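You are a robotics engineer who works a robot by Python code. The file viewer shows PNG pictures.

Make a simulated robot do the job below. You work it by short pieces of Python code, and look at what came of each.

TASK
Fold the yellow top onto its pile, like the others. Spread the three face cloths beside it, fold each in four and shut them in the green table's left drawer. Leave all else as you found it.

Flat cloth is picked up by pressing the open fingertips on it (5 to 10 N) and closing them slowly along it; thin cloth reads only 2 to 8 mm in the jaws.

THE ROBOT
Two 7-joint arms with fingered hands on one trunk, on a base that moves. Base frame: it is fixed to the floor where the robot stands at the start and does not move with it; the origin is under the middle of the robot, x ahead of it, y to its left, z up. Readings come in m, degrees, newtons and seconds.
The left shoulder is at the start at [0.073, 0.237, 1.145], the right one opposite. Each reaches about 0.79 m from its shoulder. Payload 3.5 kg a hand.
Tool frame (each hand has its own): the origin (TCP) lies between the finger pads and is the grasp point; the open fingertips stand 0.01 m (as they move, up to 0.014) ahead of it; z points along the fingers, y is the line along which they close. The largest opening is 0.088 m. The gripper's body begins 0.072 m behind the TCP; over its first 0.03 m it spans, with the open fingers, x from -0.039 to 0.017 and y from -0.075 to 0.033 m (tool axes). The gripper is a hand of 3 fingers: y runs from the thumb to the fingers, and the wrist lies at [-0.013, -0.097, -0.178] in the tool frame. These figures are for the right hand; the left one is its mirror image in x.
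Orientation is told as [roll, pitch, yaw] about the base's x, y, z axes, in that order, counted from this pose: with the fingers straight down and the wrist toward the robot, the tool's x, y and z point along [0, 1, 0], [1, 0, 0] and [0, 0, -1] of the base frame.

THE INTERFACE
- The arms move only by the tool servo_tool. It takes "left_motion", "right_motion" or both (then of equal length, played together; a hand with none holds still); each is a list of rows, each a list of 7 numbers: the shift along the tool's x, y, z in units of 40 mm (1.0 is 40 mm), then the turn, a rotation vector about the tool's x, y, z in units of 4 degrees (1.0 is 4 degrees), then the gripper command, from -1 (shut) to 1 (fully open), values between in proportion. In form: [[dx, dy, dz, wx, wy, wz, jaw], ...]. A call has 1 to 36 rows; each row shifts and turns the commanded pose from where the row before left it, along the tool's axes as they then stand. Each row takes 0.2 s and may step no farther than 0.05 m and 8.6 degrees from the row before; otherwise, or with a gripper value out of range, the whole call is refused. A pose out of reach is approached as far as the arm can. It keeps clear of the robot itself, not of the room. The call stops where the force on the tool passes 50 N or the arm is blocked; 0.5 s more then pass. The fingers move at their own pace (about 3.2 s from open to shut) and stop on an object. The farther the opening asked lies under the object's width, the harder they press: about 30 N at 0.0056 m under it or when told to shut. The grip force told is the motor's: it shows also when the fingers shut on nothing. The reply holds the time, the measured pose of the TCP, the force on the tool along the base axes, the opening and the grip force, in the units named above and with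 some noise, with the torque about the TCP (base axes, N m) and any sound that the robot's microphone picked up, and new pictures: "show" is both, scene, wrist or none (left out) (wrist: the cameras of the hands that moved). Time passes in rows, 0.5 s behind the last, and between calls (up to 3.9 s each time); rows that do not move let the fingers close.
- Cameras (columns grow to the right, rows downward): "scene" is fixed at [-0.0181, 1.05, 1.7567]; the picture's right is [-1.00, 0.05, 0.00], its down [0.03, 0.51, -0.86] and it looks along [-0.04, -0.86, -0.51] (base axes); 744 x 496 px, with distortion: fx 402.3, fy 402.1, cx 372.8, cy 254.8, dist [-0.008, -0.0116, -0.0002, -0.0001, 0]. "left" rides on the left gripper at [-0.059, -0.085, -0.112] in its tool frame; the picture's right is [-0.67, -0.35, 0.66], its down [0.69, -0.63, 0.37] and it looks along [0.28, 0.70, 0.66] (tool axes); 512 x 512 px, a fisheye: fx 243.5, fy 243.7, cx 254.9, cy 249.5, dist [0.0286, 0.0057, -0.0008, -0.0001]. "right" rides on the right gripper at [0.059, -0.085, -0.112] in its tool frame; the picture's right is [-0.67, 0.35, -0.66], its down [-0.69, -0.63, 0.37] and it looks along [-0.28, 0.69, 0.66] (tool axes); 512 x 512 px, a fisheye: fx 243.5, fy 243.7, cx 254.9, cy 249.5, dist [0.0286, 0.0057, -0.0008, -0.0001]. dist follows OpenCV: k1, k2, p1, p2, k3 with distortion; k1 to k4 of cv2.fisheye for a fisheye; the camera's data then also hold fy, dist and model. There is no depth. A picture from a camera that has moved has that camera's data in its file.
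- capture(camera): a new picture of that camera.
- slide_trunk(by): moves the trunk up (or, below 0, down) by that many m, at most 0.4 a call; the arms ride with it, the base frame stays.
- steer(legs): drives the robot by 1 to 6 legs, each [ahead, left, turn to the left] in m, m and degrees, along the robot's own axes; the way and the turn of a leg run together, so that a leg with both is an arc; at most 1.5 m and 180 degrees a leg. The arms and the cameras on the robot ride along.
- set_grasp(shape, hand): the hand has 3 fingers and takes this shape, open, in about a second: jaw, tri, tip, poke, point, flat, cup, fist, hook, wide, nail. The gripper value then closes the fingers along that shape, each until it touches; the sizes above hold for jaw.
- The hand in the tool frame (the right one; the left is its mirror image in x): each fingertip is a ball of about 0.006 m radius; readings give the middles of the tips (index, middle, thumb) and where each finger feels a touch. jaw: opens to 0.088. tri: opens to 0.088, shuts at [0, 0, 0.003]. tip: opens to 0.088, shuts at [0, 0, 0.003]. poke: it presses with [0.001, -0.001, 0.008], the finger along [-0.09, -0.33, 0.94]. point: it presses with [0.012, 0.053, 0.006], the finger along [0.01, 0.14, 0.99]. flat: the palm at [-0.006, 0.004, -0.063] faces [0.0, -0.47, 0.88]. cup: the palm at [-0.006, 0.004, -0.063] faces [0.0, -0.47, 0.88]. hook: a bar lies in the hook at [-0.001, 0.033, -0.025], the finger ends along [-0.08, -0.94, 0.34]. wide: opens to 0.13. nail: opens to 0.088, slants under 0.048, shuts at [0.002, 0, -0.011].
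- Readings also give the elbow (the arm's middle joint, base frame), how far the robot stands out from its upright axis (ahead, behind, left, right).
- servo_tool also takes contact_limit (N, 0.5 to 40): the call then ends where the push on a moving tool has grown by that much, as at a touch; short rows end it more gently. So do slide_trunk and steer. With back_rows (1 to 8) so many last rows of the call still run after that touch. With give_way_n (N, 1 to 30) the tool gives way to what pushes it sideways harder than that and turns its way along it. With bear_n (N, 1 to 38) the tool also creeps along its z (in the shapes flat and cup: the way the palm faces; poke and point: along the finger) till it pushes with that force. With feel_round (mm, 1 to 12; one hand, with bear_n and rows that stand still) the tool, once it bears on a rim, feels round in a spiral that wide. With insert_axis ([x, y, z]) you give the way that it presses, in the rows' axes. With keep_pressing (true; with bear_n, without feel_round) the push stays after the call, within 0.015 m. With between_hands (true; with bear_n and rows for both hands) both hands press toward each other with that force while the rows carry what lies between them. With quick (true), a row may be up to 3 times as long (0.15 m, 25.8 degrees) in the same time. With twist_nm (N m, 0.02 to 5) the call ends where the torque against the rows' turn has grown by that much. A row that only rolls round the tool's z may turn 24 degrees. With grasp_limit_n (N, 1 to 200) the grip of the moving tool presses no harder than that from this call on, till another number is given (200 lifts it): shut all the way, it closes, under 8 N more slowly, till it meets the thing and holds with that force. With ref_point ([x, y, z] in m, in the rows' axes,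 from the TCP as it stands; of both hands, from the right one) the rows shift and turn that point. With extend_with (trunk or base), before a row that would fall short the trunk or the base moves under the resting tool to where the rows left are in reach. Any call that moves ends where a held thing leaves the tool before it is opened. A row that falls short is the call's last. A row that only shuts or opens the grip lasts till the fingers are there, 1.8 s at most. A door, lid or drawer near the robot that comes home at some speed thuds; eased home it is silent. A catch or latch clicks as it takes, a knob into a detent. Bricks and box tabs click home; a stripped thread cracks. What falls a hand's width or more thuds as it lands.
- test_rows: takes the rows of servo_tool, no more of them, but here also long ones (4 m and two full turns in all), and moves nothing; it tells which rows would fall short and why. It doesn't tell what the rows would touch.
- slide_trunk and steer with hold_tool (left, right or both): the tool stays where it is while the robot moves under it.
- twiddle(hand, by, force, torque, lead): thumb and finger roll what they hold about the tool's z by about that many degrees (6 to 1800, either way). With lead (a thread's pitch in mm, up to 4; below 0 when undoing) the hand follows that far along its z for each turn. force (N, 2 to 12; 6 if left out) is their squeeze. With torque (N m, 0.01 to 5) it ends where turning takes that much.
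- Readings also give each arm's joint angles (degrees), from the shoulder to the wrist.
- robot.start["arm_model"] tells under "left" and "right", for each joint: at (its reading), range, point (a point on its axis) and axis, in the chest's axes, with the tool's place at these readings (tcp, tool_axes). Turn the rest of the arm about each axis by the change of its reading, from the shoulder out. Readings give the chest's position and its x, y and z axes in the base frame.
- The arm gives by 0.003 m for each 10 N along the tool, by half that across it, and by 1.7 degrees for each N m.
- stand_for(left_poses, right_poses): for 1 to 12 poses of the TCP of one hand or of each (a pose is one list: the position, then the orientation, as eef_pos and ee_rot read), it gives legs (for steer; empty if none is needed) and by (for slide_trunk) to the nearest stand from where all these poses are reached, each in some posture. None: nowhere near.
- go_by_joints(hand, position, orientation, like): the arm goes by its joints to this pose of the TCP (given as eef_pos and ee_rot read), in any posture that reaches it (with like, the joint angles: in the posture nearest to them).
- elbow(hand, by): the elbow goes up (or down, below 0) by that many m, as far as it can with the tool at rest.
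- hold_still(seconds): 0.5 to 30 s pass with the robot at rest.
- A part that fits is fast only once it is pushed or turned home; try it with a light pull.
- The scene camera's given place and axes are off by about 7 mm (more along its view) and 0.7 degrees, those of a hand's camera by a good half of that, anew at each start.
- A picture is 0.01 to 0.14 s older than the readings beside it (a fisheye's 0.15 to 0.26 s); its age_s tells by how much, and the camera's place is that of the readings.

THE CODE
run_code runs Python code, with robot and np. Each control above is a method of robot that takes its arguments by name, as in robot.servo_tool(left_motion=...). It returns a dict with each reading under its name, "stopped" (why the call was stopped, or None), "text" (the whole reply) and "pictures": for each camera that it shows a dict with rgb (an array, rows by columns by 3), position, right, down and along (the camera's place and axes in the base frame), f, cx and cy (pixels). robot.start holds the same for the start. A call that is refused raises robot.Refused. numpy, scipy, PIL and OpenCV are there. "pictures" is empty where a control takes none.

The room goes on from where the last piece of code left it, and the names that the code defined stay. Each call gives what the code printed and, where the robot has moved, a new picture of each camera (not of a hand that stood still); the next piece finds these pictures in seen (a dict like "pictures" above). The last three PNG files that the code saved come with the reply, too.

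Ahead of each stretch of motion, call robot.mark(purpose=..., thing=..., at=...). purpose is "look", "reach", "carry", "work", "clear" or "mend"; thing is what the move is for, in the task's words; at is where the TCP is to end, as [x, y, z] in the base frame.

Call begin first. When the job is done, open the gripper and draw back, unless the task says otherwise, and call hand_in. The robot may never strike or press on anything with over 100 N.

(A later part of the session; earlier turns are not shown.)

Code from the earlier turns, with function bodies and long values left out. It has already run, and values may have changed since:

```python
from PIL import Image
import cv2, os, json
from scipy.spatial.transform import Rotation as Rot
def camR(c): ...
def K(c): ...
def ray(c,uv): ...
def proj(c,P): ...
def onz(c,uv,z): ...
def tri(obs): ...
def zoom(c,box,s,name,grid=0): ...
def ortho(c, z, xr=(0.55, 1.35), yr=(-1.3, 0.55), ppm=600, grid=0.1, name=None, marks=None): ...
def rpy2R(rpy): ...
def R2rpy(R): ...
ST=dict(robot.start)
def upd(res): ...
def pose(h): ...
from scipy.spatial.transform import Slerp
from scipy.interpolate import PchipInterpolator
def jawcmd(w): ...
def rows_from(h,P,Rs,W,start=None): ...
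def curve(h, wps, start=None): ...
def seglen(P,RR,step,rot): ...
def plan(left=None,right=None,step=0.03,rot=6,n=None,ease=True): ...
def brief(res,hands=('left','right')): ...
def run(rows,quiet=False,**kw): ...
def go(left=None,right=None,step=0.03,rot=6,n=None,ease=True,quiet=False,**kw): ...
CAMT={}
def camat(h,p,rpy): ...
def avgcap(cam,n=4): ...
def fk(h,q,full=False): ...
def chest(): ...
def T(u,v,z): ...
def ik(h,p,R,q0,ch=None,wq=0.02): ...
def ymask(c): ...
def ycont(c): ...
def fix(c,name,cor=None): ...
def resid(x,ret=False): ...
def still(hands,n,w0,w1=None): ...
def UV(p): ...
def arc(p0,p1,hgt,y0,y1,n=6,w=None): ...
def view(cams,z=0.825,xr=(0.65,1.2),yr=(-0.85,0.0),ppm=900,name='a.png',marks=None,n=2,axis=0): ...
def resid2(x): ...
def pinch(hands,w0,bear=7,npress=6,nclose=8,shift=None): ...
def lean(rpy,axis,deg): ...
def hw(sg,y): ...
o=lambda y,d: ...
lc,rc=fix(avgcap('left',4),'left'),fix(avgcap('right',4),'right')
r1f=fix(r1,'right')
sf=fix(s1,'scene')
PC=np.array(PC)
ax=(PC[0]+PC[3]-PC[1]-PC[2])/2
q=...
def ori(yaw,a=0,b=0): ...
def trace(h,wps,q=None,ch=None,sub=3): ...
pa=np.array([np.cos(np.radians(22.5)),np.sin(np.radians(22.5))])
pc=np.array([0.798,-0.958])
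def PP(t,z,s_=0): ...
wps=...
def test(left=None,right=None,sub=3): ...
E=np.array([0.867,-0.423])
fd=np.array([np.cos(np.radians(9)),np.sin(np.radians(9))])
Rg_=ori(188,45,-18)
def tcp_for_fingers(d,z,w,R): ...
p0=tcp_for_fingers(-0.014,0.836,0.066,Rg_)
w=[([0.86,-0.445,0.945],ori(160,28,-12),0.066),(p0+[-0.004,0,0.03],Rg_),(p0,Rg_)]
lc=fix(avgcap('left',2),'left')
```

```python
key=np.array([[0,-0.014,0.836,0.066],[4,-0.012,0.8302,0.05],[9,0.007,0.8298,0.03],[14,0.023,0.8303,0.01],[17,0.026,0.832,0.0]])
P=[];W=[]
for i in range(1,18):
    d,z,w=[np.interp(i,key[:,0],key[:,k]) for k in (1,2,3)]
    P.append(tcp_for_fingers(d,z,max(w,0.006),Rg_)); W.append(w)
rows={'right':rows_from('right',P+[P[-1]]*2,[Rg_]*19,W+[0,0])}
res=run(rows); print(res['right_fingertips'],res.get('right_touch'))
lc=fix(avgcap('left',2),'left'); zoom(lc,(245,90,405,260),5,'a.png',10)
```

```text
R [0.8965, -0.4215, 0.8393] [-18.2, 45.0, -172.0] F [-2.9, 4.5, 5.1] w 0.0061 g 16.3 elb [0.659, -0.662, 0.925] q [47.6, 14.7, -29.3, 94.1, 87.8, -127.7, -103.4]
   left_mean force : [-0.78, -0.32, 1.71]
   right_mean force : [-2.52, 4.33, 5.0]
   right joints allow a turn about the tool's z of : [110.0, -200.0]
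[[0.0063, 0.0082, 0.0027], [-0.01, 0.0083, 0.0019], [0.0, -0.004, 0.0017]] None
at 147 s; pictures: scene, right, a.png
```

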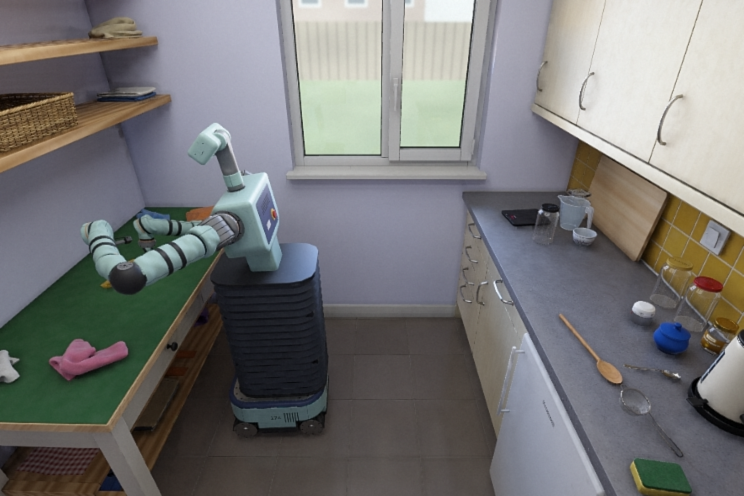

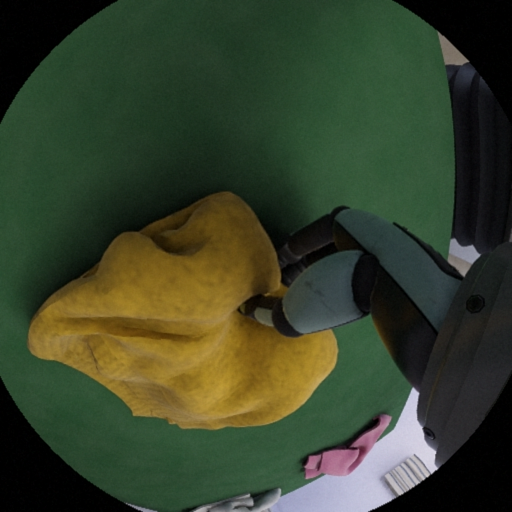

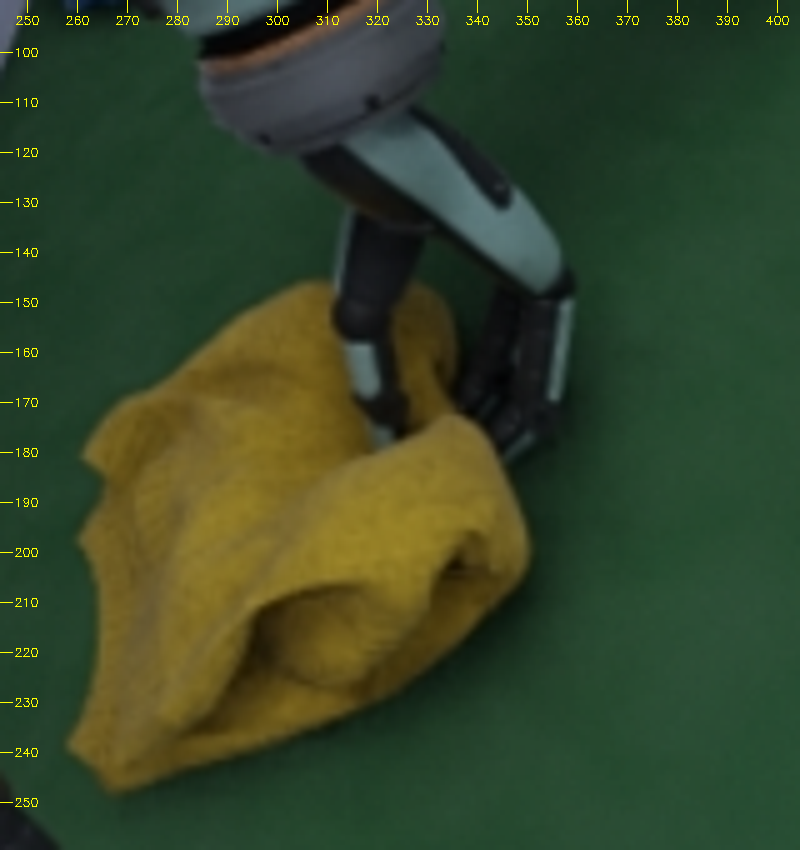

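```python
robot.mark(purpose='carry',thing='folded yellow top',at=PP(-0.07,0.9).tolist())
w=[([0.9,-0.421,0.88],ori(188,42,-18),0.0),([0.925,-0.42,0.96],ori(186,25,-18)),([0.915,-0.44,1.04],ori(165,8,-18))]
if test(right=w)['ok']: go(right=w,step=0.016,rot=5)
lc=fix(avgcap('left',2),'left'); Image.fromarray(lc['rgb']).save('a.png')
```

```text
9 rows: ['every row is in reach']
R [0.9149, -0.4397, 1.0389] [-18.0, 8.0, 164.8] F [0.7, 2.8, 0.7] w 0.0007 g 30.0 elb [0.755, -0.674, 1.142] q [89.8, 31.2, -47.3, 61.9, 160.8, -136.8, -64.3]
   right joints allow a turn about the tool's z of : [200.0, 0.0]
at 152 s; pictures: scene, right, a.png
```

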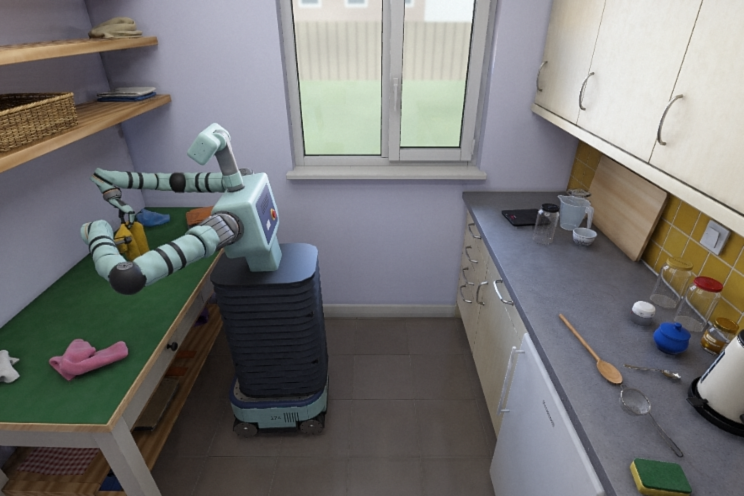

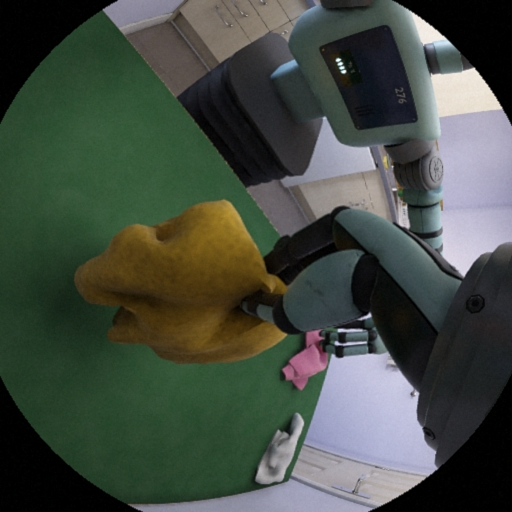

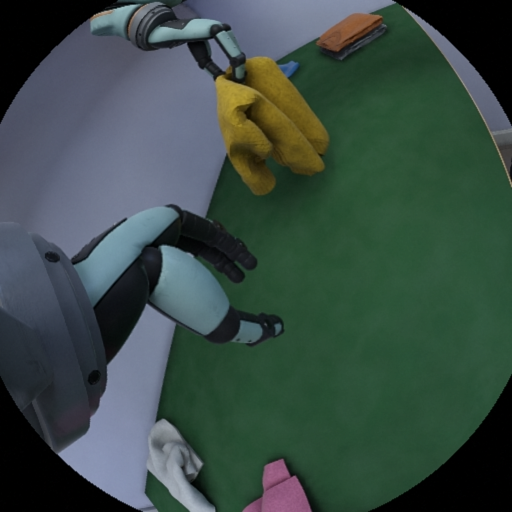

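```python
sc_=fix(avgcap('scene',3),'scene'); rc=fix(avgcap('right',2),'right')
zoom(lc,(195,40,345,210),5,'a.png',10); zoom(sc_,(95,195,170,275),10,'b.png',10); zoom(rc,(60,185,300,380),4,'c.png',20)
```

```text
at 155 s; pictures: a.png, b.png, c.png
```

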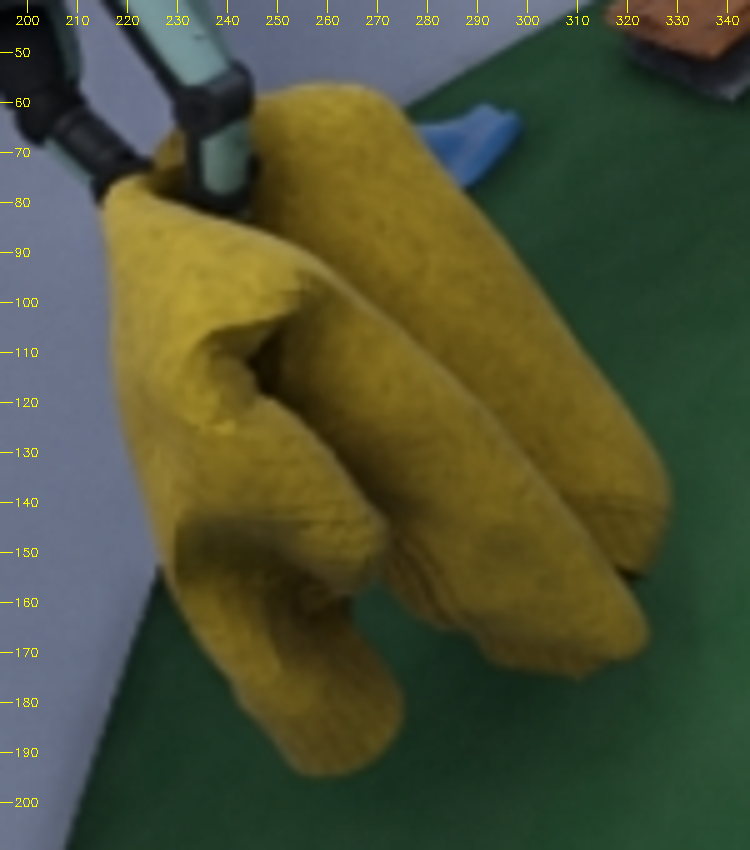

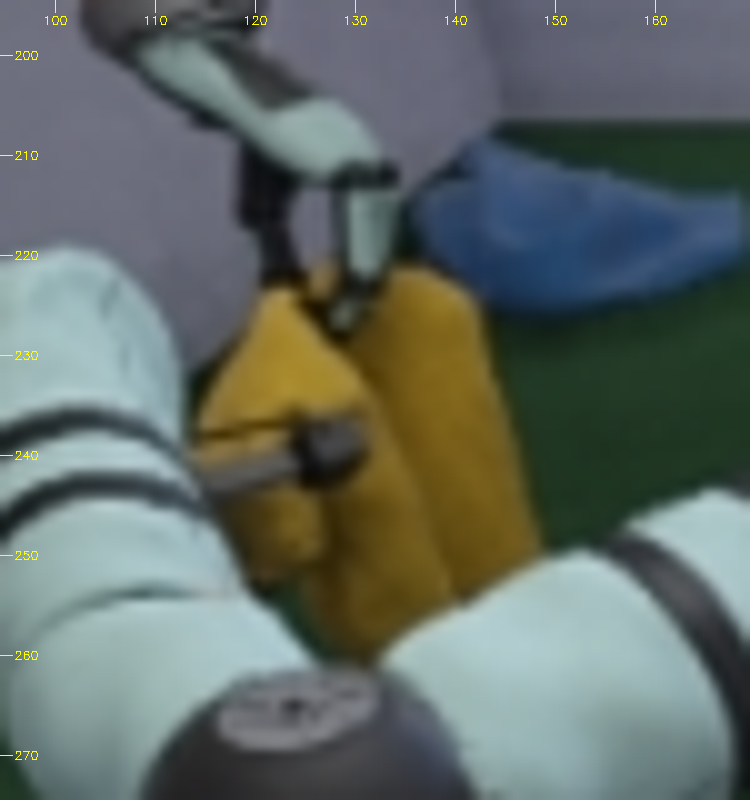

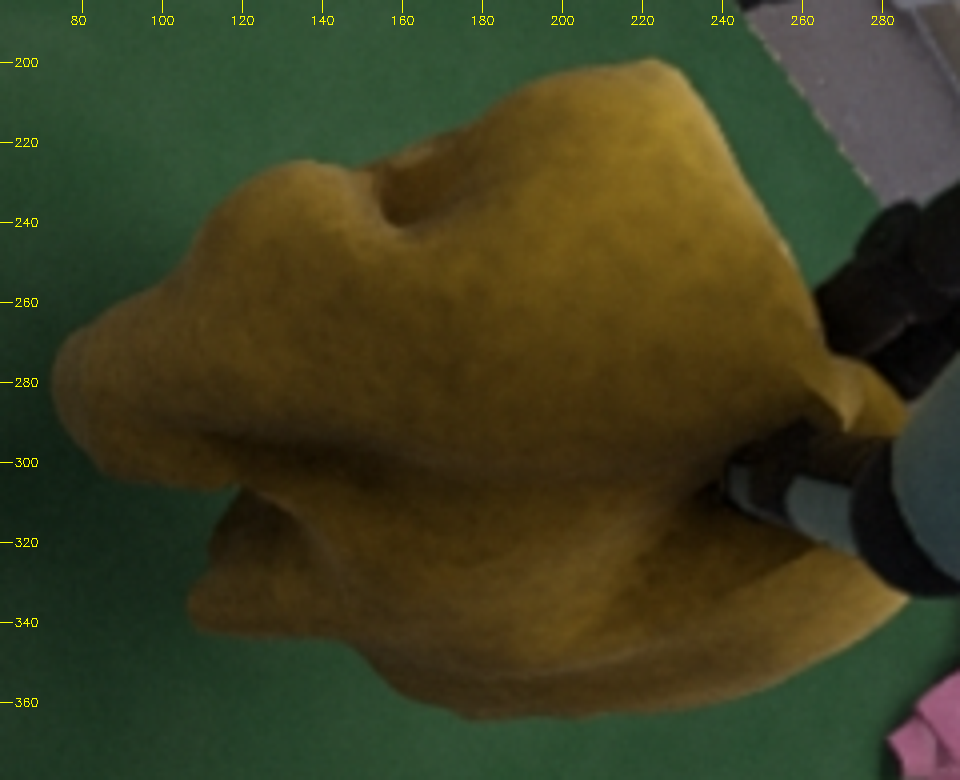

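```python
p,R=pose('right')
for obs in ([(lc,(262,192)),(rc,(78,282))],[(lc,(262,192)),(rc,(108,335))],[(lc,(266,156)),(sc_,(122,252))],[(lc,(318,172)),(sc_,(129,260))],[(lc,(266,156)),(rc,(108,335))],[(lc,(265,58)),(rc,(222,203)),(sc_,(138,223))],[(lc,(325,152)),(sc_,(146,254))]):
    x,e=tri(obs); print(x,e,'rel',(x-p).round(3))
```

```text
[ 0.988  -0.4642  0.844 ] [0.0497 0.0497] rel [ 0.073 -0.025 -0.195]
[ 1.0011 -0.4298  0.8544] [0.0164 0.0164] rel [ 0.086  0.01  -0.185]
[ 0.9318 -0.3988  0.9452] [0.0018 0.0018] rel [ 0.017  0.041 -0.094]
[ 0.8436 -0.3053  0.9674] [0.0114 0.0114] rel [-0.071  0.134 -0.071]
[ 0.9809 -0.4597  0.8997] [0.0027 0.0027] rel [ 0.066 -0.02  -0.139]
[ 0.8779 -0.4868  1.032 ] [0.0033 0.0016 0.0044] rel [-0.037 -0.047 -0.007]
[ 0.8365 -0.3745  0.9413] [0.0095 0.0095] rel [-0.078  0.065 -0.098]
at 155 s; pictures: none, as the robot has not moved
```

```python
w=[([0.9,-0.62,1.085],ori(105,-5,-18)),([0.87,-0.85,1.08],ori(48,-22,-18)),(PP(0.04,1.055),ori(22,-32,-18))]
if test(right=w)['ok']: go(right=w,step=0.022,rot=5.5)
lc=fix(avgcap('left',3),'left'); sc_=fix(avgcap('scene',3),'scene')
zoom(lc,(270,0,400,80),7,'a.png',10); zoom(sc_,(150,150,250,240),9,'b.png',10)
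```

```text
9 rows: ['every row is in reach']
R [0.8354, -0.9452, 1.0543] [-17.9, -31.9, 22.1] F [0.1, 3.0, 0.1] w 0.0003 g 30.1 elb [0.381, -0.929, 1.082] q [-21.9, 73.2, 42.8, 104.4, 107.0, -41.2, -21.6]
   right joints allow a turn about the tool's z of : [10.0, -230.0]
at 163 s; pictures: scene, right, a.png, b.png
```

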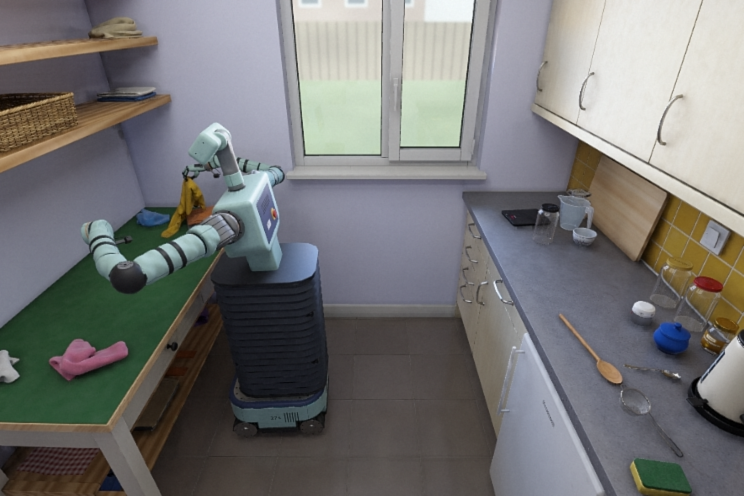

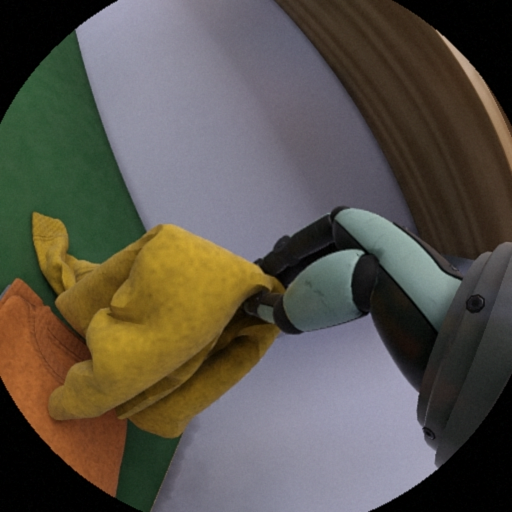

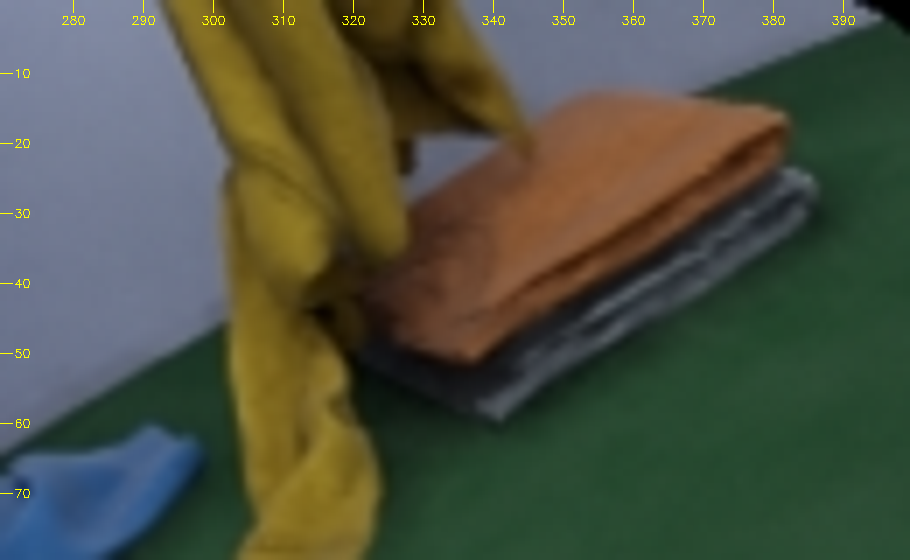

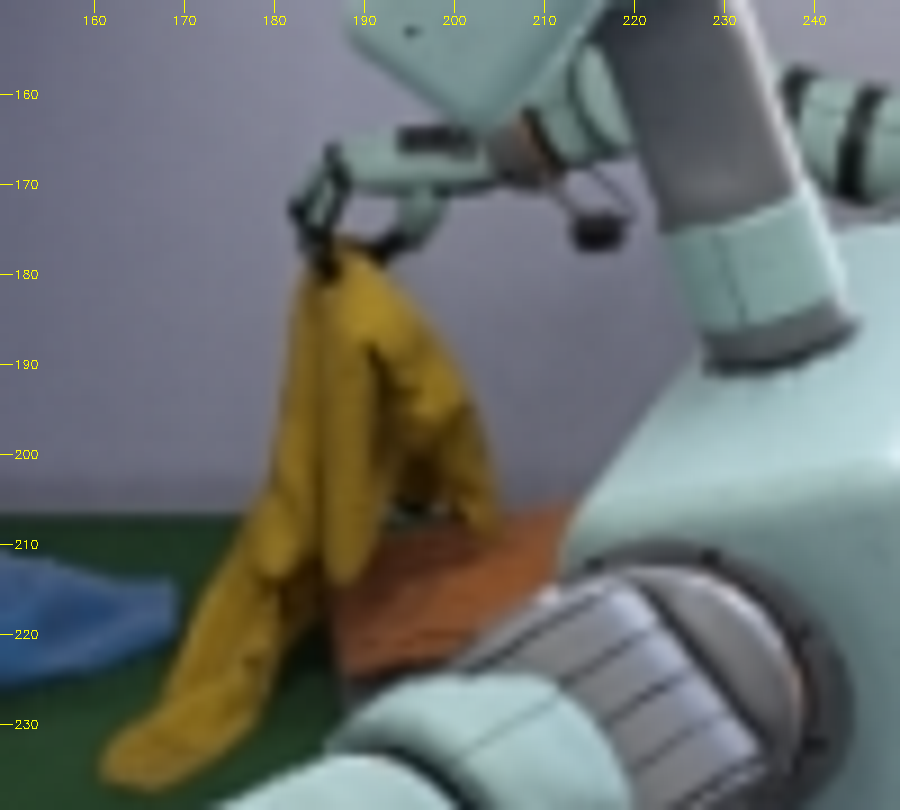

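```python
rc=fix(avgcap('right',2),'right')
zoom(rc,(256,0,512,280),3,'a.png',20); zoom(sc_,(0,20,200,190),5,'b.png',20)
```

```text
at 163 s; pictures: a.png, b.png
```

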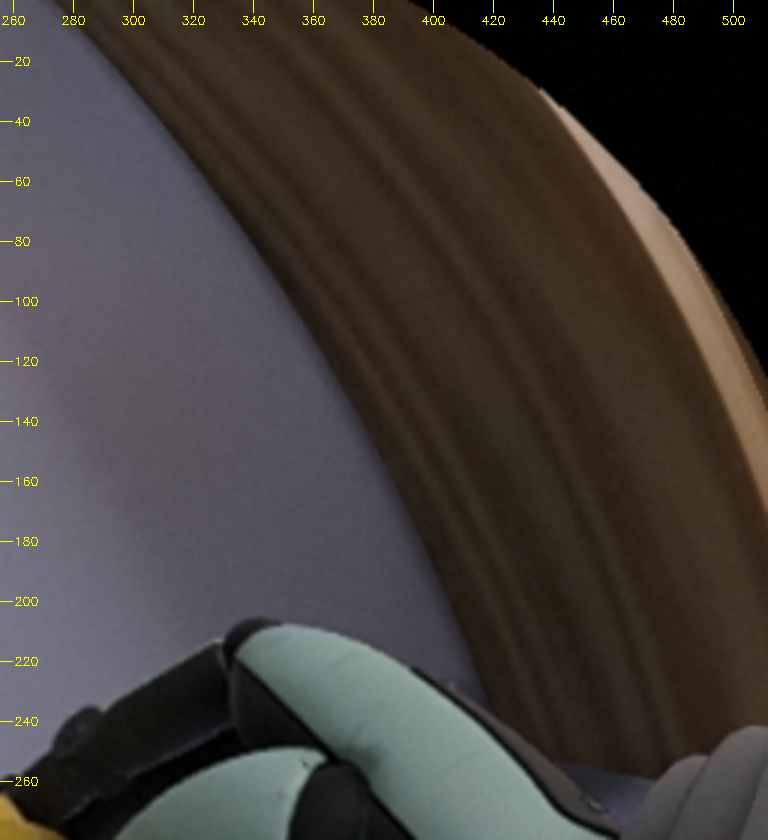

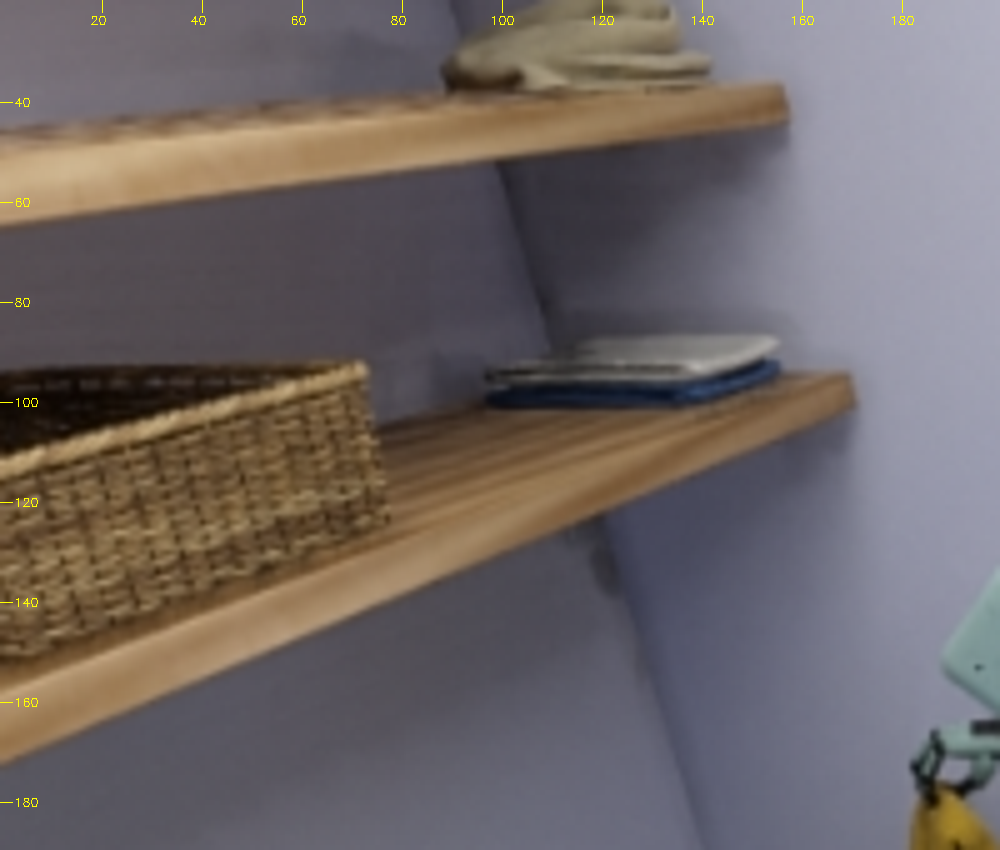

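```python
def plane(c,a,b):
    d=ray(c,[a,b]); n=np.cross(d[0],d[1]); n/=np.linalg.norm(n); return n,n@c['position']
n1,d1=plane(sc_,(0,172),(170,101)); n2,d2=plane(rc,(436,31),(510,170))
for y in (-1.0,-0.5,0.0): print(y,np.linalg.solve([n1[[0,2]],n2[[0,2]]],[d1-n1[1]*y,d2-n2[1]*y]))
w=[([0.88,-0.85,1.13],ori(22,-38,-12)),([1.0,-0.6,1.16],ori(16,-45,-5)),([1.12,-0.45,1.1],ori(10,-48,0)),([1.13,-0.44,1.0],ori(10,-48,0)),([1.03,-0.455,0.945],ori(10,-45,0)),([0.9,-0.478,0.875],ori(10,-35,0))]
trace('right',w); test(right=w);
```

```text
-1.0 [0.9084 1.4043]
-0.5 [0.9339 1.4057]
0.0 [0.9594 1.4071]
[ 0.88 -0.85  1.13] [ -1.  76.  34. 111.  94. -49.   6.] err 0.0 elb [ 0.45 -0.93  1.08] wr [ 0.7  -0.9   1.21] cam [ 0.73 -0.82  1.15]
[ 1.   -0.6   1.16] [ 59.  60. -24. 114.  47. -68.  63.] err 0.0 elb [ 0.65 -0.85  1.08] wr [ 0.81 -0.65  1.22] cam [ 0.85 -0.57  1.18]
[ 1.12 -0.45  1.1 ] [ 72.  27. -35.  77.  15. -55.  67.] err 0.0 elb [ 0.73 -0.68  1.05] wr [ 0.93 -0.5   1.15] cam [ 0.97 -0.42  1.11]
[ 1.13 -0.44  1.  ] [ 65.  20. -37.  69.  -4. -43.  73.] err 0.0 elb [ 0.72 -0.66  1.  ] wr [ 0.94 -0.49  1.05] cam [ 0.98 -0.41  1.01]
[ 1.03  -0.455  0.945] [ 46.  24. -36.  95.  -3. -57.  72.] err 0.0 elb [ 0.65 -0.71  0.93] wr [ 0.84 -0.5   1.  ] cam [ 0.88 -0.42  0.96]
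[ 0.9   -0.478  0.875] [ 25.  25. -37. 118.   1. -71.  69.] err 0.0 elb [ 0.55 -0.74  0.88] wr [ 0.72 -0.52  0.97] cam [ 0.76 -0.44  0.92]
18 rows: ['every row is in reach']
at 163 s; pictures: scene
```

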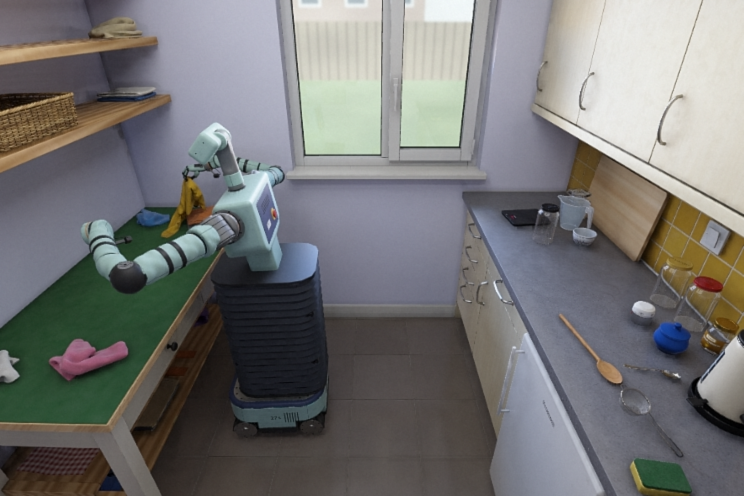

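```python
robot.mark(purpose='mend',thing='yellow top',at=[0.9,-0.478,0.875])
go(right=w[:2]+[([1.11,-0.45,1.07],ori(10,-46,0))],step=0.022,rot=5)
lc=fix(avgcap('left',2),'left'); Image.fromarray(lc['rgb']).save('a.png')
```

```text
R [1.1111, -0.4493, 1.0719] [-0.3, -46.3, 10.4] F [-1.4, 4.0, 0.8] w 0.0003 g 29.3 elb [0.725, -0.682, 1.021] q [67.0, 24.4, -31.8, 81.4, 14.0, -57.7, 63.4]
   right joints allow a turn about the tool's z of : [110.0, -40.0]
at 172 s; pictures: scene, right, a.png
```

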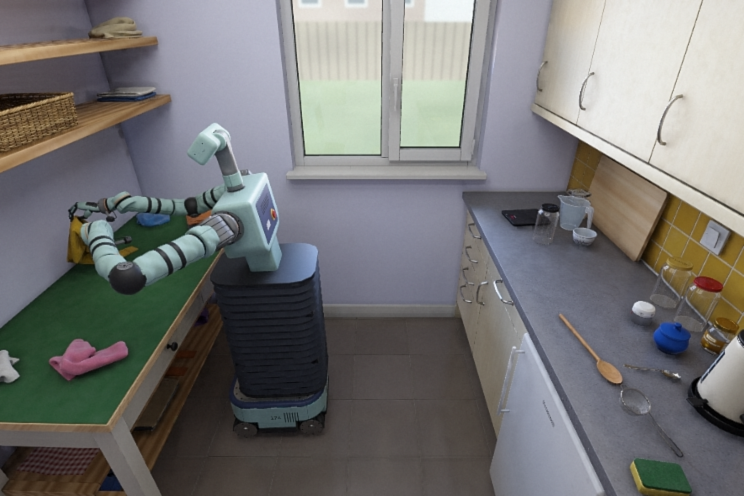

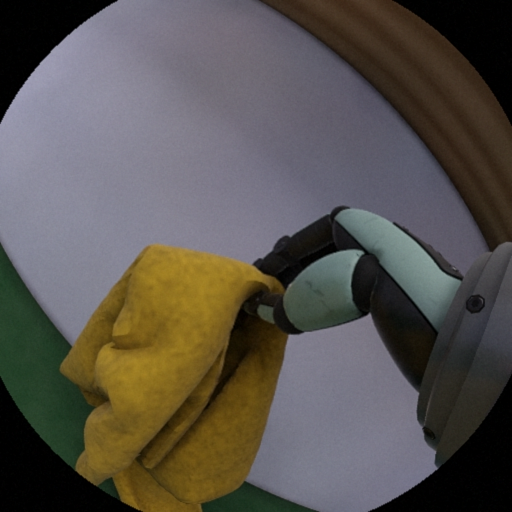

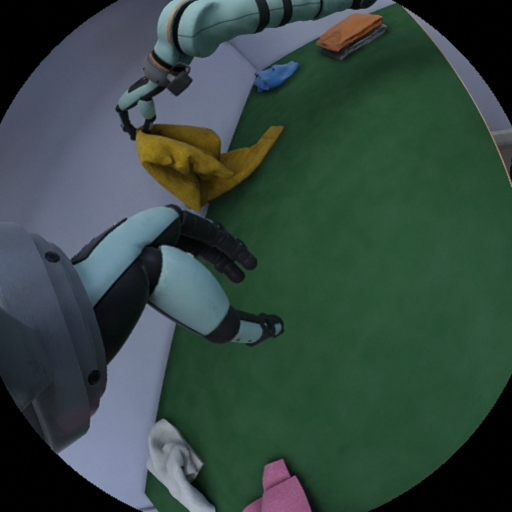

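```python
w=[([1.12,-0.44,0.995],ori(10,-46,0)),([1.02,-0.45,0.94],ori(10,-40,0)),([0.9,-0.465,0.895],ori(10,-28,0)),([0.86,-0.47,0.865],ori(10,-25,0))]
go(right=w,step=0.018,rot=5)
cs=view(['left'],ppm=1300,xr=(0.7,1.22),yr=(-0.75,-0.25),z=0.835)
```

```text
R [0.8589, -0.4675, 0.8658] [0.2, -24.9, 9.8] F [0.2, 2.6, 2.3] w 0.0 g 13.4 elb [0.553, -0.728, 0.872] q [25.0, 23.5, -37.9, 125.1, 13.9, -88.2, 70.2]
   right joints allow a turn about the tool's z of : [40.0, -360.0]
at 179 s; pictures: scene, right, a.png
```

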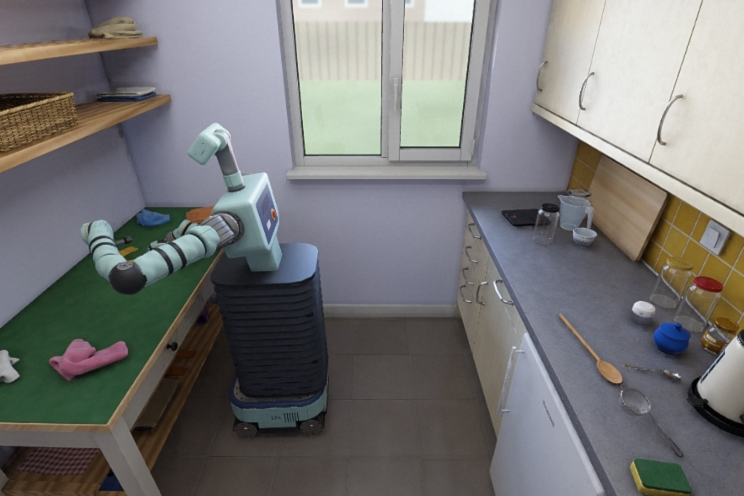

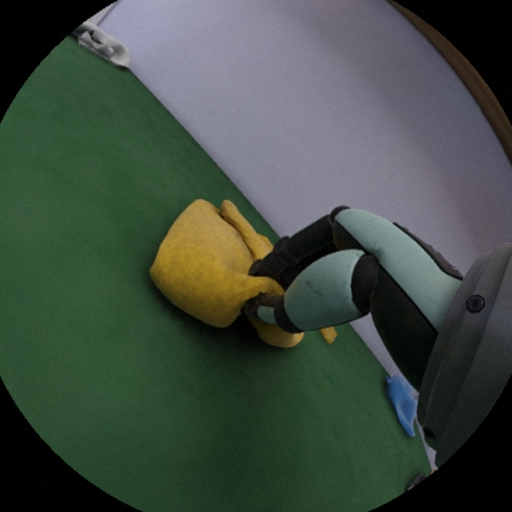

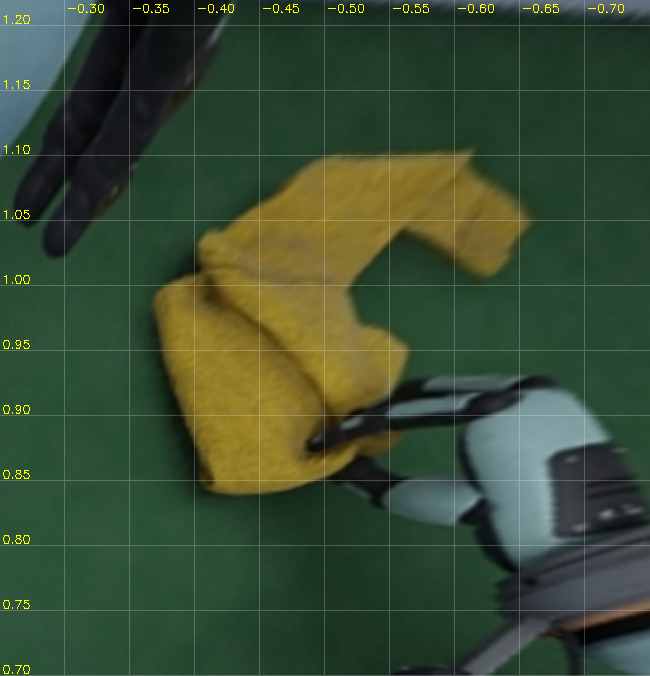

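```python
run(still(['right'],5,0.0,0.035),quiet=True)
go(right=[([0.845,-0.472,0.91],ori(15,-18,0)),([0.9,-0.62,0.99],ori(40,0,0))],left=[([0.87,-0.24,0.995],[0,0,-45]),([0.92,-0.31,0.98],[0,0,-35],0.035)],step=0.022)
cs=view(['left','right'],ppm=1500,xr=(0.78,1.15),yr=(-0.7,-0.3),z=0.84,axis=1)
```

```text
L [0.9209, -0.3106, 0.9794] [0.2, 0.2, -35.1] F [-1.1, 1.9, 2.2] w 0.0354 g 0.1 elb [0.707, 0.004, 1.123] q [78.0, 53.7, -57.2, 105.9, 88.3, -79.1, 57.0]
R [0.8997, -0.6201, 0.9896] [0.2, -0.3, 40.0] F [1.3, 0.0, 0.8] w 0.0333 g 0.1 elb [0.643, -0.8, 0.979] q [45.0, 40.8, -2.4, 109.5, 101.4, -120.5, 38.7]
   left joints allow a turn about the tool's z of : [110.0, -120.0]
   right joints allow a turn about the tool's z of : [90.0, -80.0]
at 187 s; pictures: scene, right, left, a.png
```

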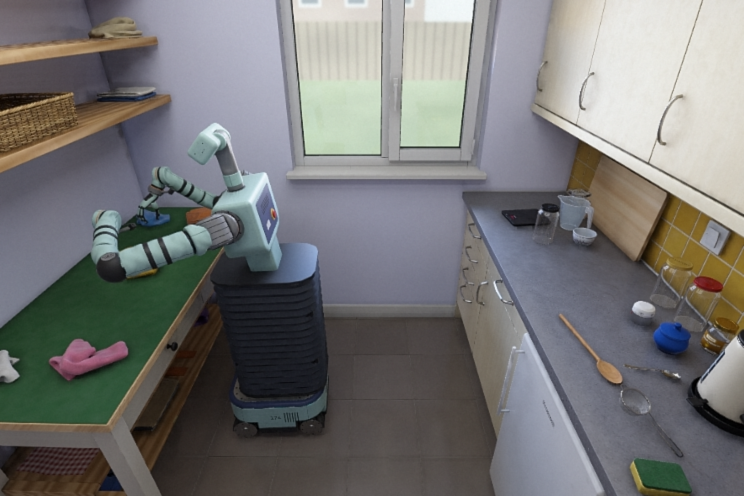

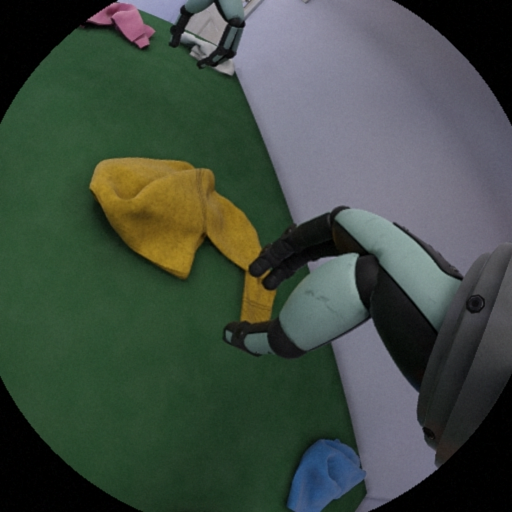

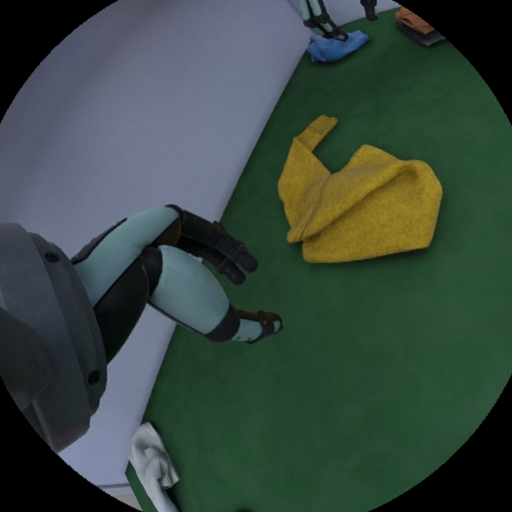

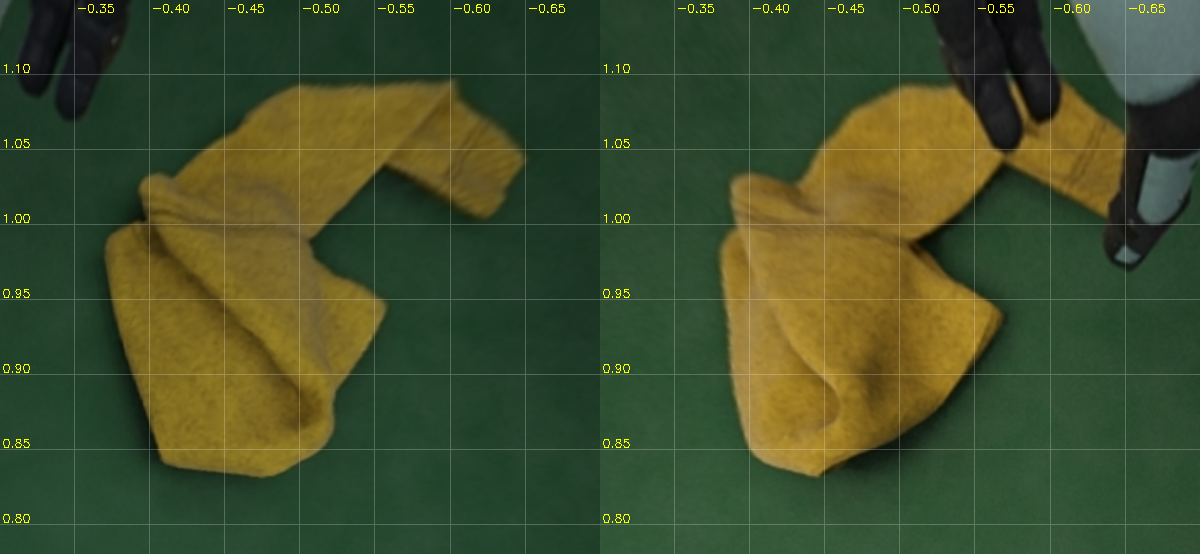

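```python
def enh(c,box,s,name,grid=10,gain=1.0):
    a=c['rgb'][box[1]:box[3],box[0]:box[2]].astype(np.float32)
    a=cv2.resize(a,None,fx=s,fy=s,interpolation=cv2.INTER_CUBIC)
    L=a.mean(2); b=cv2.GaussianBlur(L,(0,0),4*s); f=np.clip(1+1.3*(L-b)/(b+8),0.3,2)
    a=np.clip(a*f[...,None]*gain*1.25,0,255).astype(np.uint8).copy()
    for u in range((box[0]//grid+1)*grid,box[2],grid):
        x=int((u-box[0]+.5)*s); cv2.line(a,(x,0),(x,10),(255,255,255),1); cv2.putText(a,str(u),(x-12,22),0,.4,(255,255,255),1)
    for v in range((box[1]//grid+1)*grid,box[3],grid):
        y=int((v-box[1]+.5)*s); cv2.line(a,(0,y),(10,y),(255,255,255),1); cv2.putText(a,str(v),(12,y+4),0,.4,(255,255,255),1)
    if name: Image.fromarray(a).save(name)
    return a
lc,rc=fix(avgcap('left',5),'left'),fix(avgcap('right',5),'right')
enh(lc,(270,105,450,275),5,'a.png'); enh(rc,(80,145,280,300),5,'b.png');
```

```text
at 187 s; pictures: a.png, b.png
```

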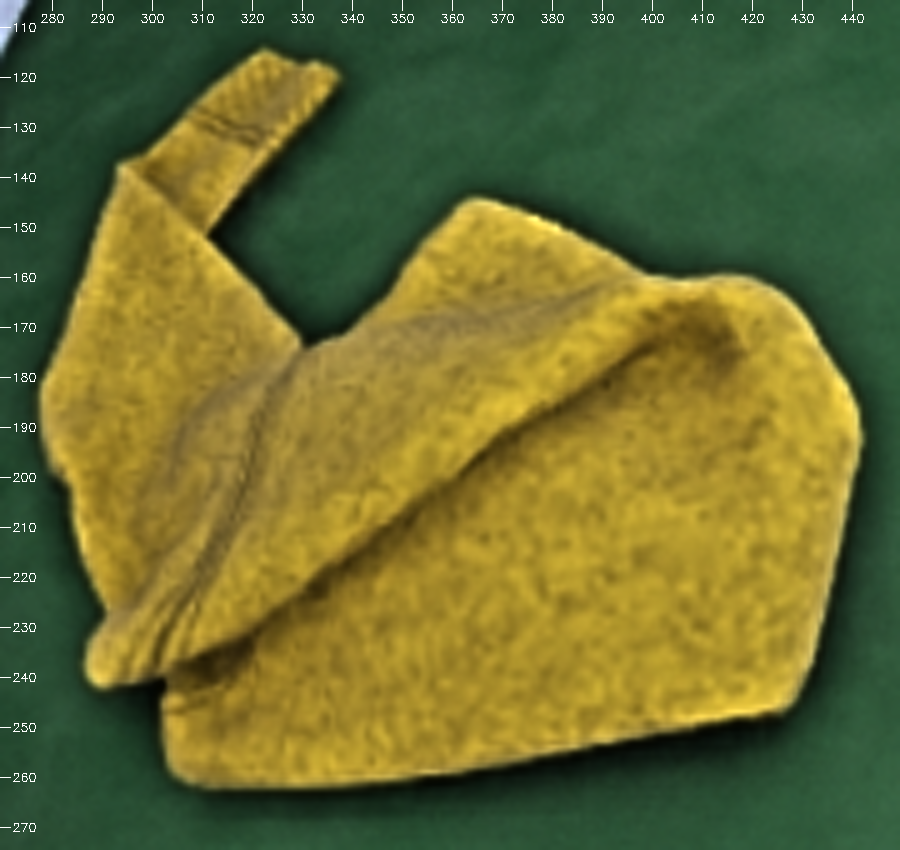

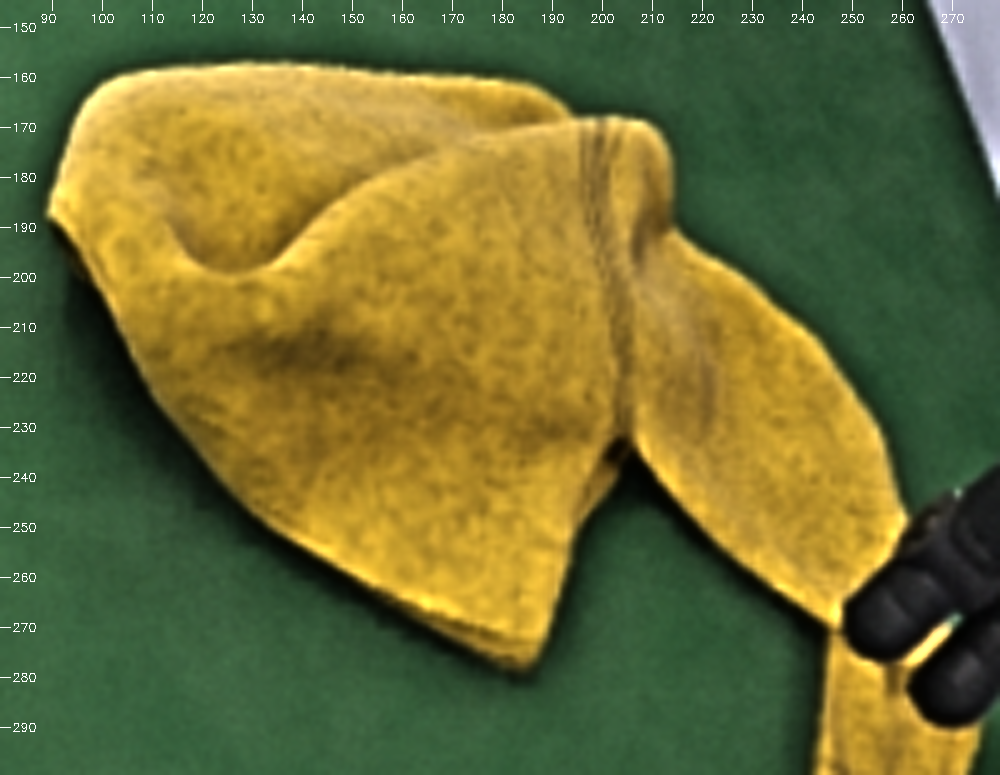

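```python
g=np.array([1.052,-0.468])
robot.mark(purpose='mend',thing='yellow top right shoulder',at=[*g,0.835])
Rw=[([1.03,-0.5,0.92],[0,0,35]),([*g,0.837],[0,0,35],0.032)]
Lw=[([0.92,-0.25,0.98],[0,0,-45])]
if test(right=Rw)['ok']:
    go(right=Rw,left=Lw,step=0.02,quiet=True)
    pinch(['right'],0.032,bear=7,npress=5)
    go(right=[([1.05,-0.49,0.88],),([1.03,-0.58,0.90],[0,0,15]),([1.0,-0.68,0.87],[0,0,0])],step=0.018)
    cs=view(['left'],ppm=1500,xr=(0.75,1.15),yr=(-0.8,-0.3),z=0.84,axis=1)
```

```text
6 rows: ['every row is in reach']
pressed [('right', 0.8343, 7.4)]
R [1.0528, -0.4676, 0.8321] [-0.4, -0.1, 35.0] F [0.0, 2.8, 7.7] w 0.0061 g 29.5 elb [0.71, -0.637, 0.985] q [62.2, 12.9, -17.4, 53.8, 56.6, -75.4, 8.7]
   left_mean force : [-0.23, 0.2, 0.9]
   right_mean force : [0.78, 1.38, 6.33]
   right joints allow a turn about the tool's z of : [80.0, -30.0]
R [0.9992, -0.6813, 0.867] [-0.3, 0.5, 0.1] F [-0.3, 0.9, 1.7] w 0.0054 g 30.2 elb [0.641, -0.753, 0.939] q [42.6, 29.7, -4.6, 87.3, 54.1, -98.3, 44.5]
   right joints allow a turn about the tool's z of : [110.0, -90.0]
at 202 s; pictures: scene, right, left, a.png
```

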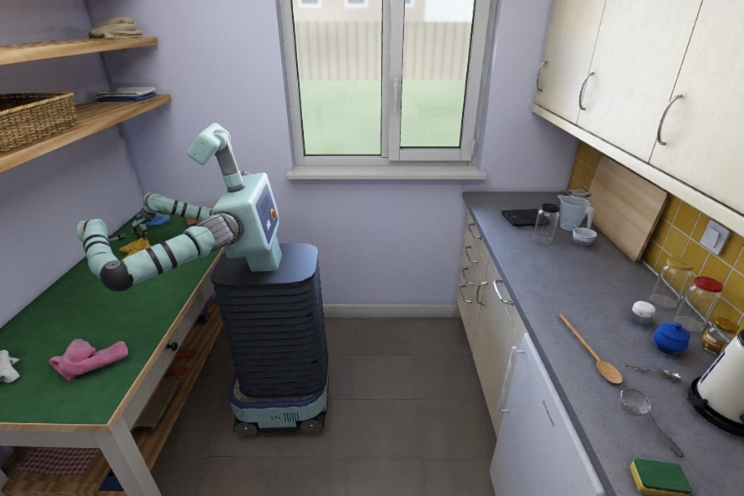

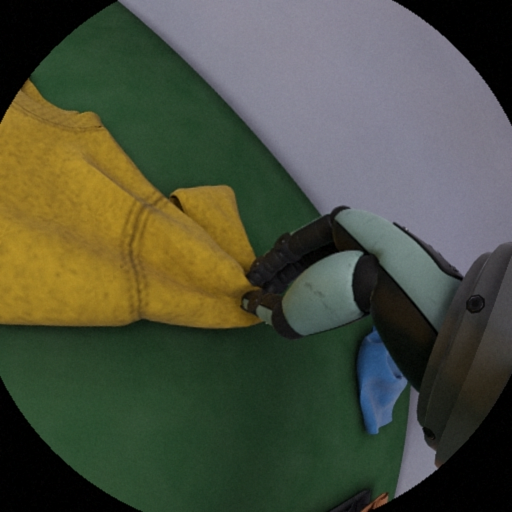

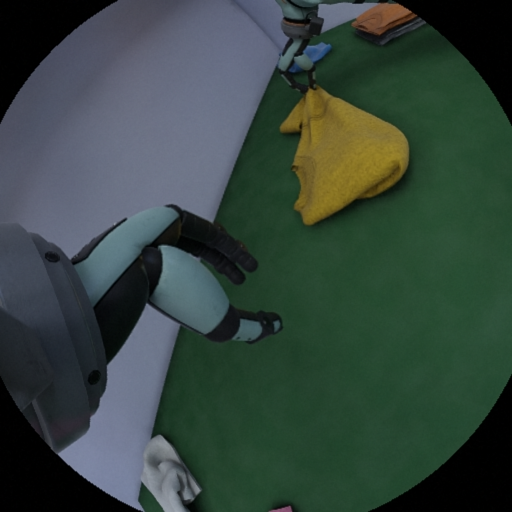

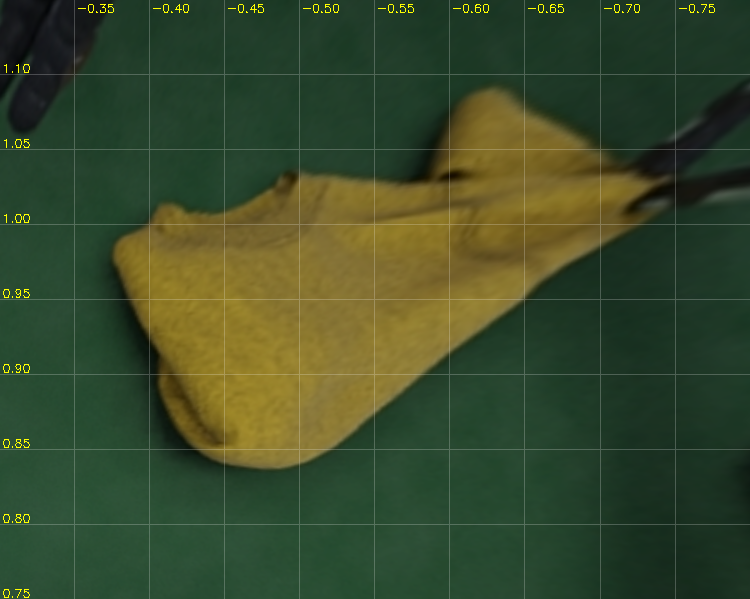

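```python
g=np.array([0.981,-0.389])
robot.mark(purpose='mend',thing='yellow top left shoulder',at=[*g,0.837])
Lw=[([0.965,-0.36,0.91],[0,0,-68]),([*g,0.839],[0,0,-74],0.035)]
if test(left=Lw)['ok']:
    go(left=Lw,step=0.02,quiet=True)
    pinch(['left'],0.035,bear=7,npress=6)
    Lw=[([0.96,-0.37,0.92],[0,0,-68]),([0.9,-0.35,1.05],lean([0,0,-55],np.array([0,1.]),-15))]
    Rw=[([0.98,-0.66,0.93],[0,0,5]),([0.91,-0.645,1.05],lean([0,0,10],np.array([0,1.]),-15))]
    go(left=Lw,right=Rw,step=0.018)
```

```text
6 rows: ['every row is in reach']
pressed [('left', 0.835, 5.8)]
L [0.9818, -0.3885, 0.8338] [-0.1, -0.1, -73.8] F [0.4, 0.0, 9.3] w 0.0048 g 29.4 elb [0.731, -0.123, 1.033] q [71.4, 24.0, -52.8, 57.2, 103.5, -68.8, -20.5]
   left_mean force : [-0.06, -0.13, 6.71]
   right_mean force : [-0.24, 1.48, 1.39]
   left joints allow a turn about the tool's z of : [20.0, -140.0]
L [0.8989, -0.3494, 1.0475] [12.4, -8.4, -56.1] F [0.3, 0.7, 0.4] w 0.0031 g 29.8 elb [0.712, -0.001, 1.136] q [80.7, 53.1, -51.3, 113.5, 87.4, -77.4, 41.0]
R [0.9094, -0.6443, 1.0492] [-3.0, -14.9, 10.4] F [0.0, 1.7, 1.2] w 0.0054 g 30.2 elb [0.645, -0.783, 0.965] q [44.5, 36.1, 3.0, 123.7, 79.0, -127.6, 64.1]
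   left joints allow a turn about the tool's z of : [110.0, -90.0]
   right joints allow a turn about the tool's z of : [30.0, -130.0]
at 216 s; pictures: scene, right, left
```

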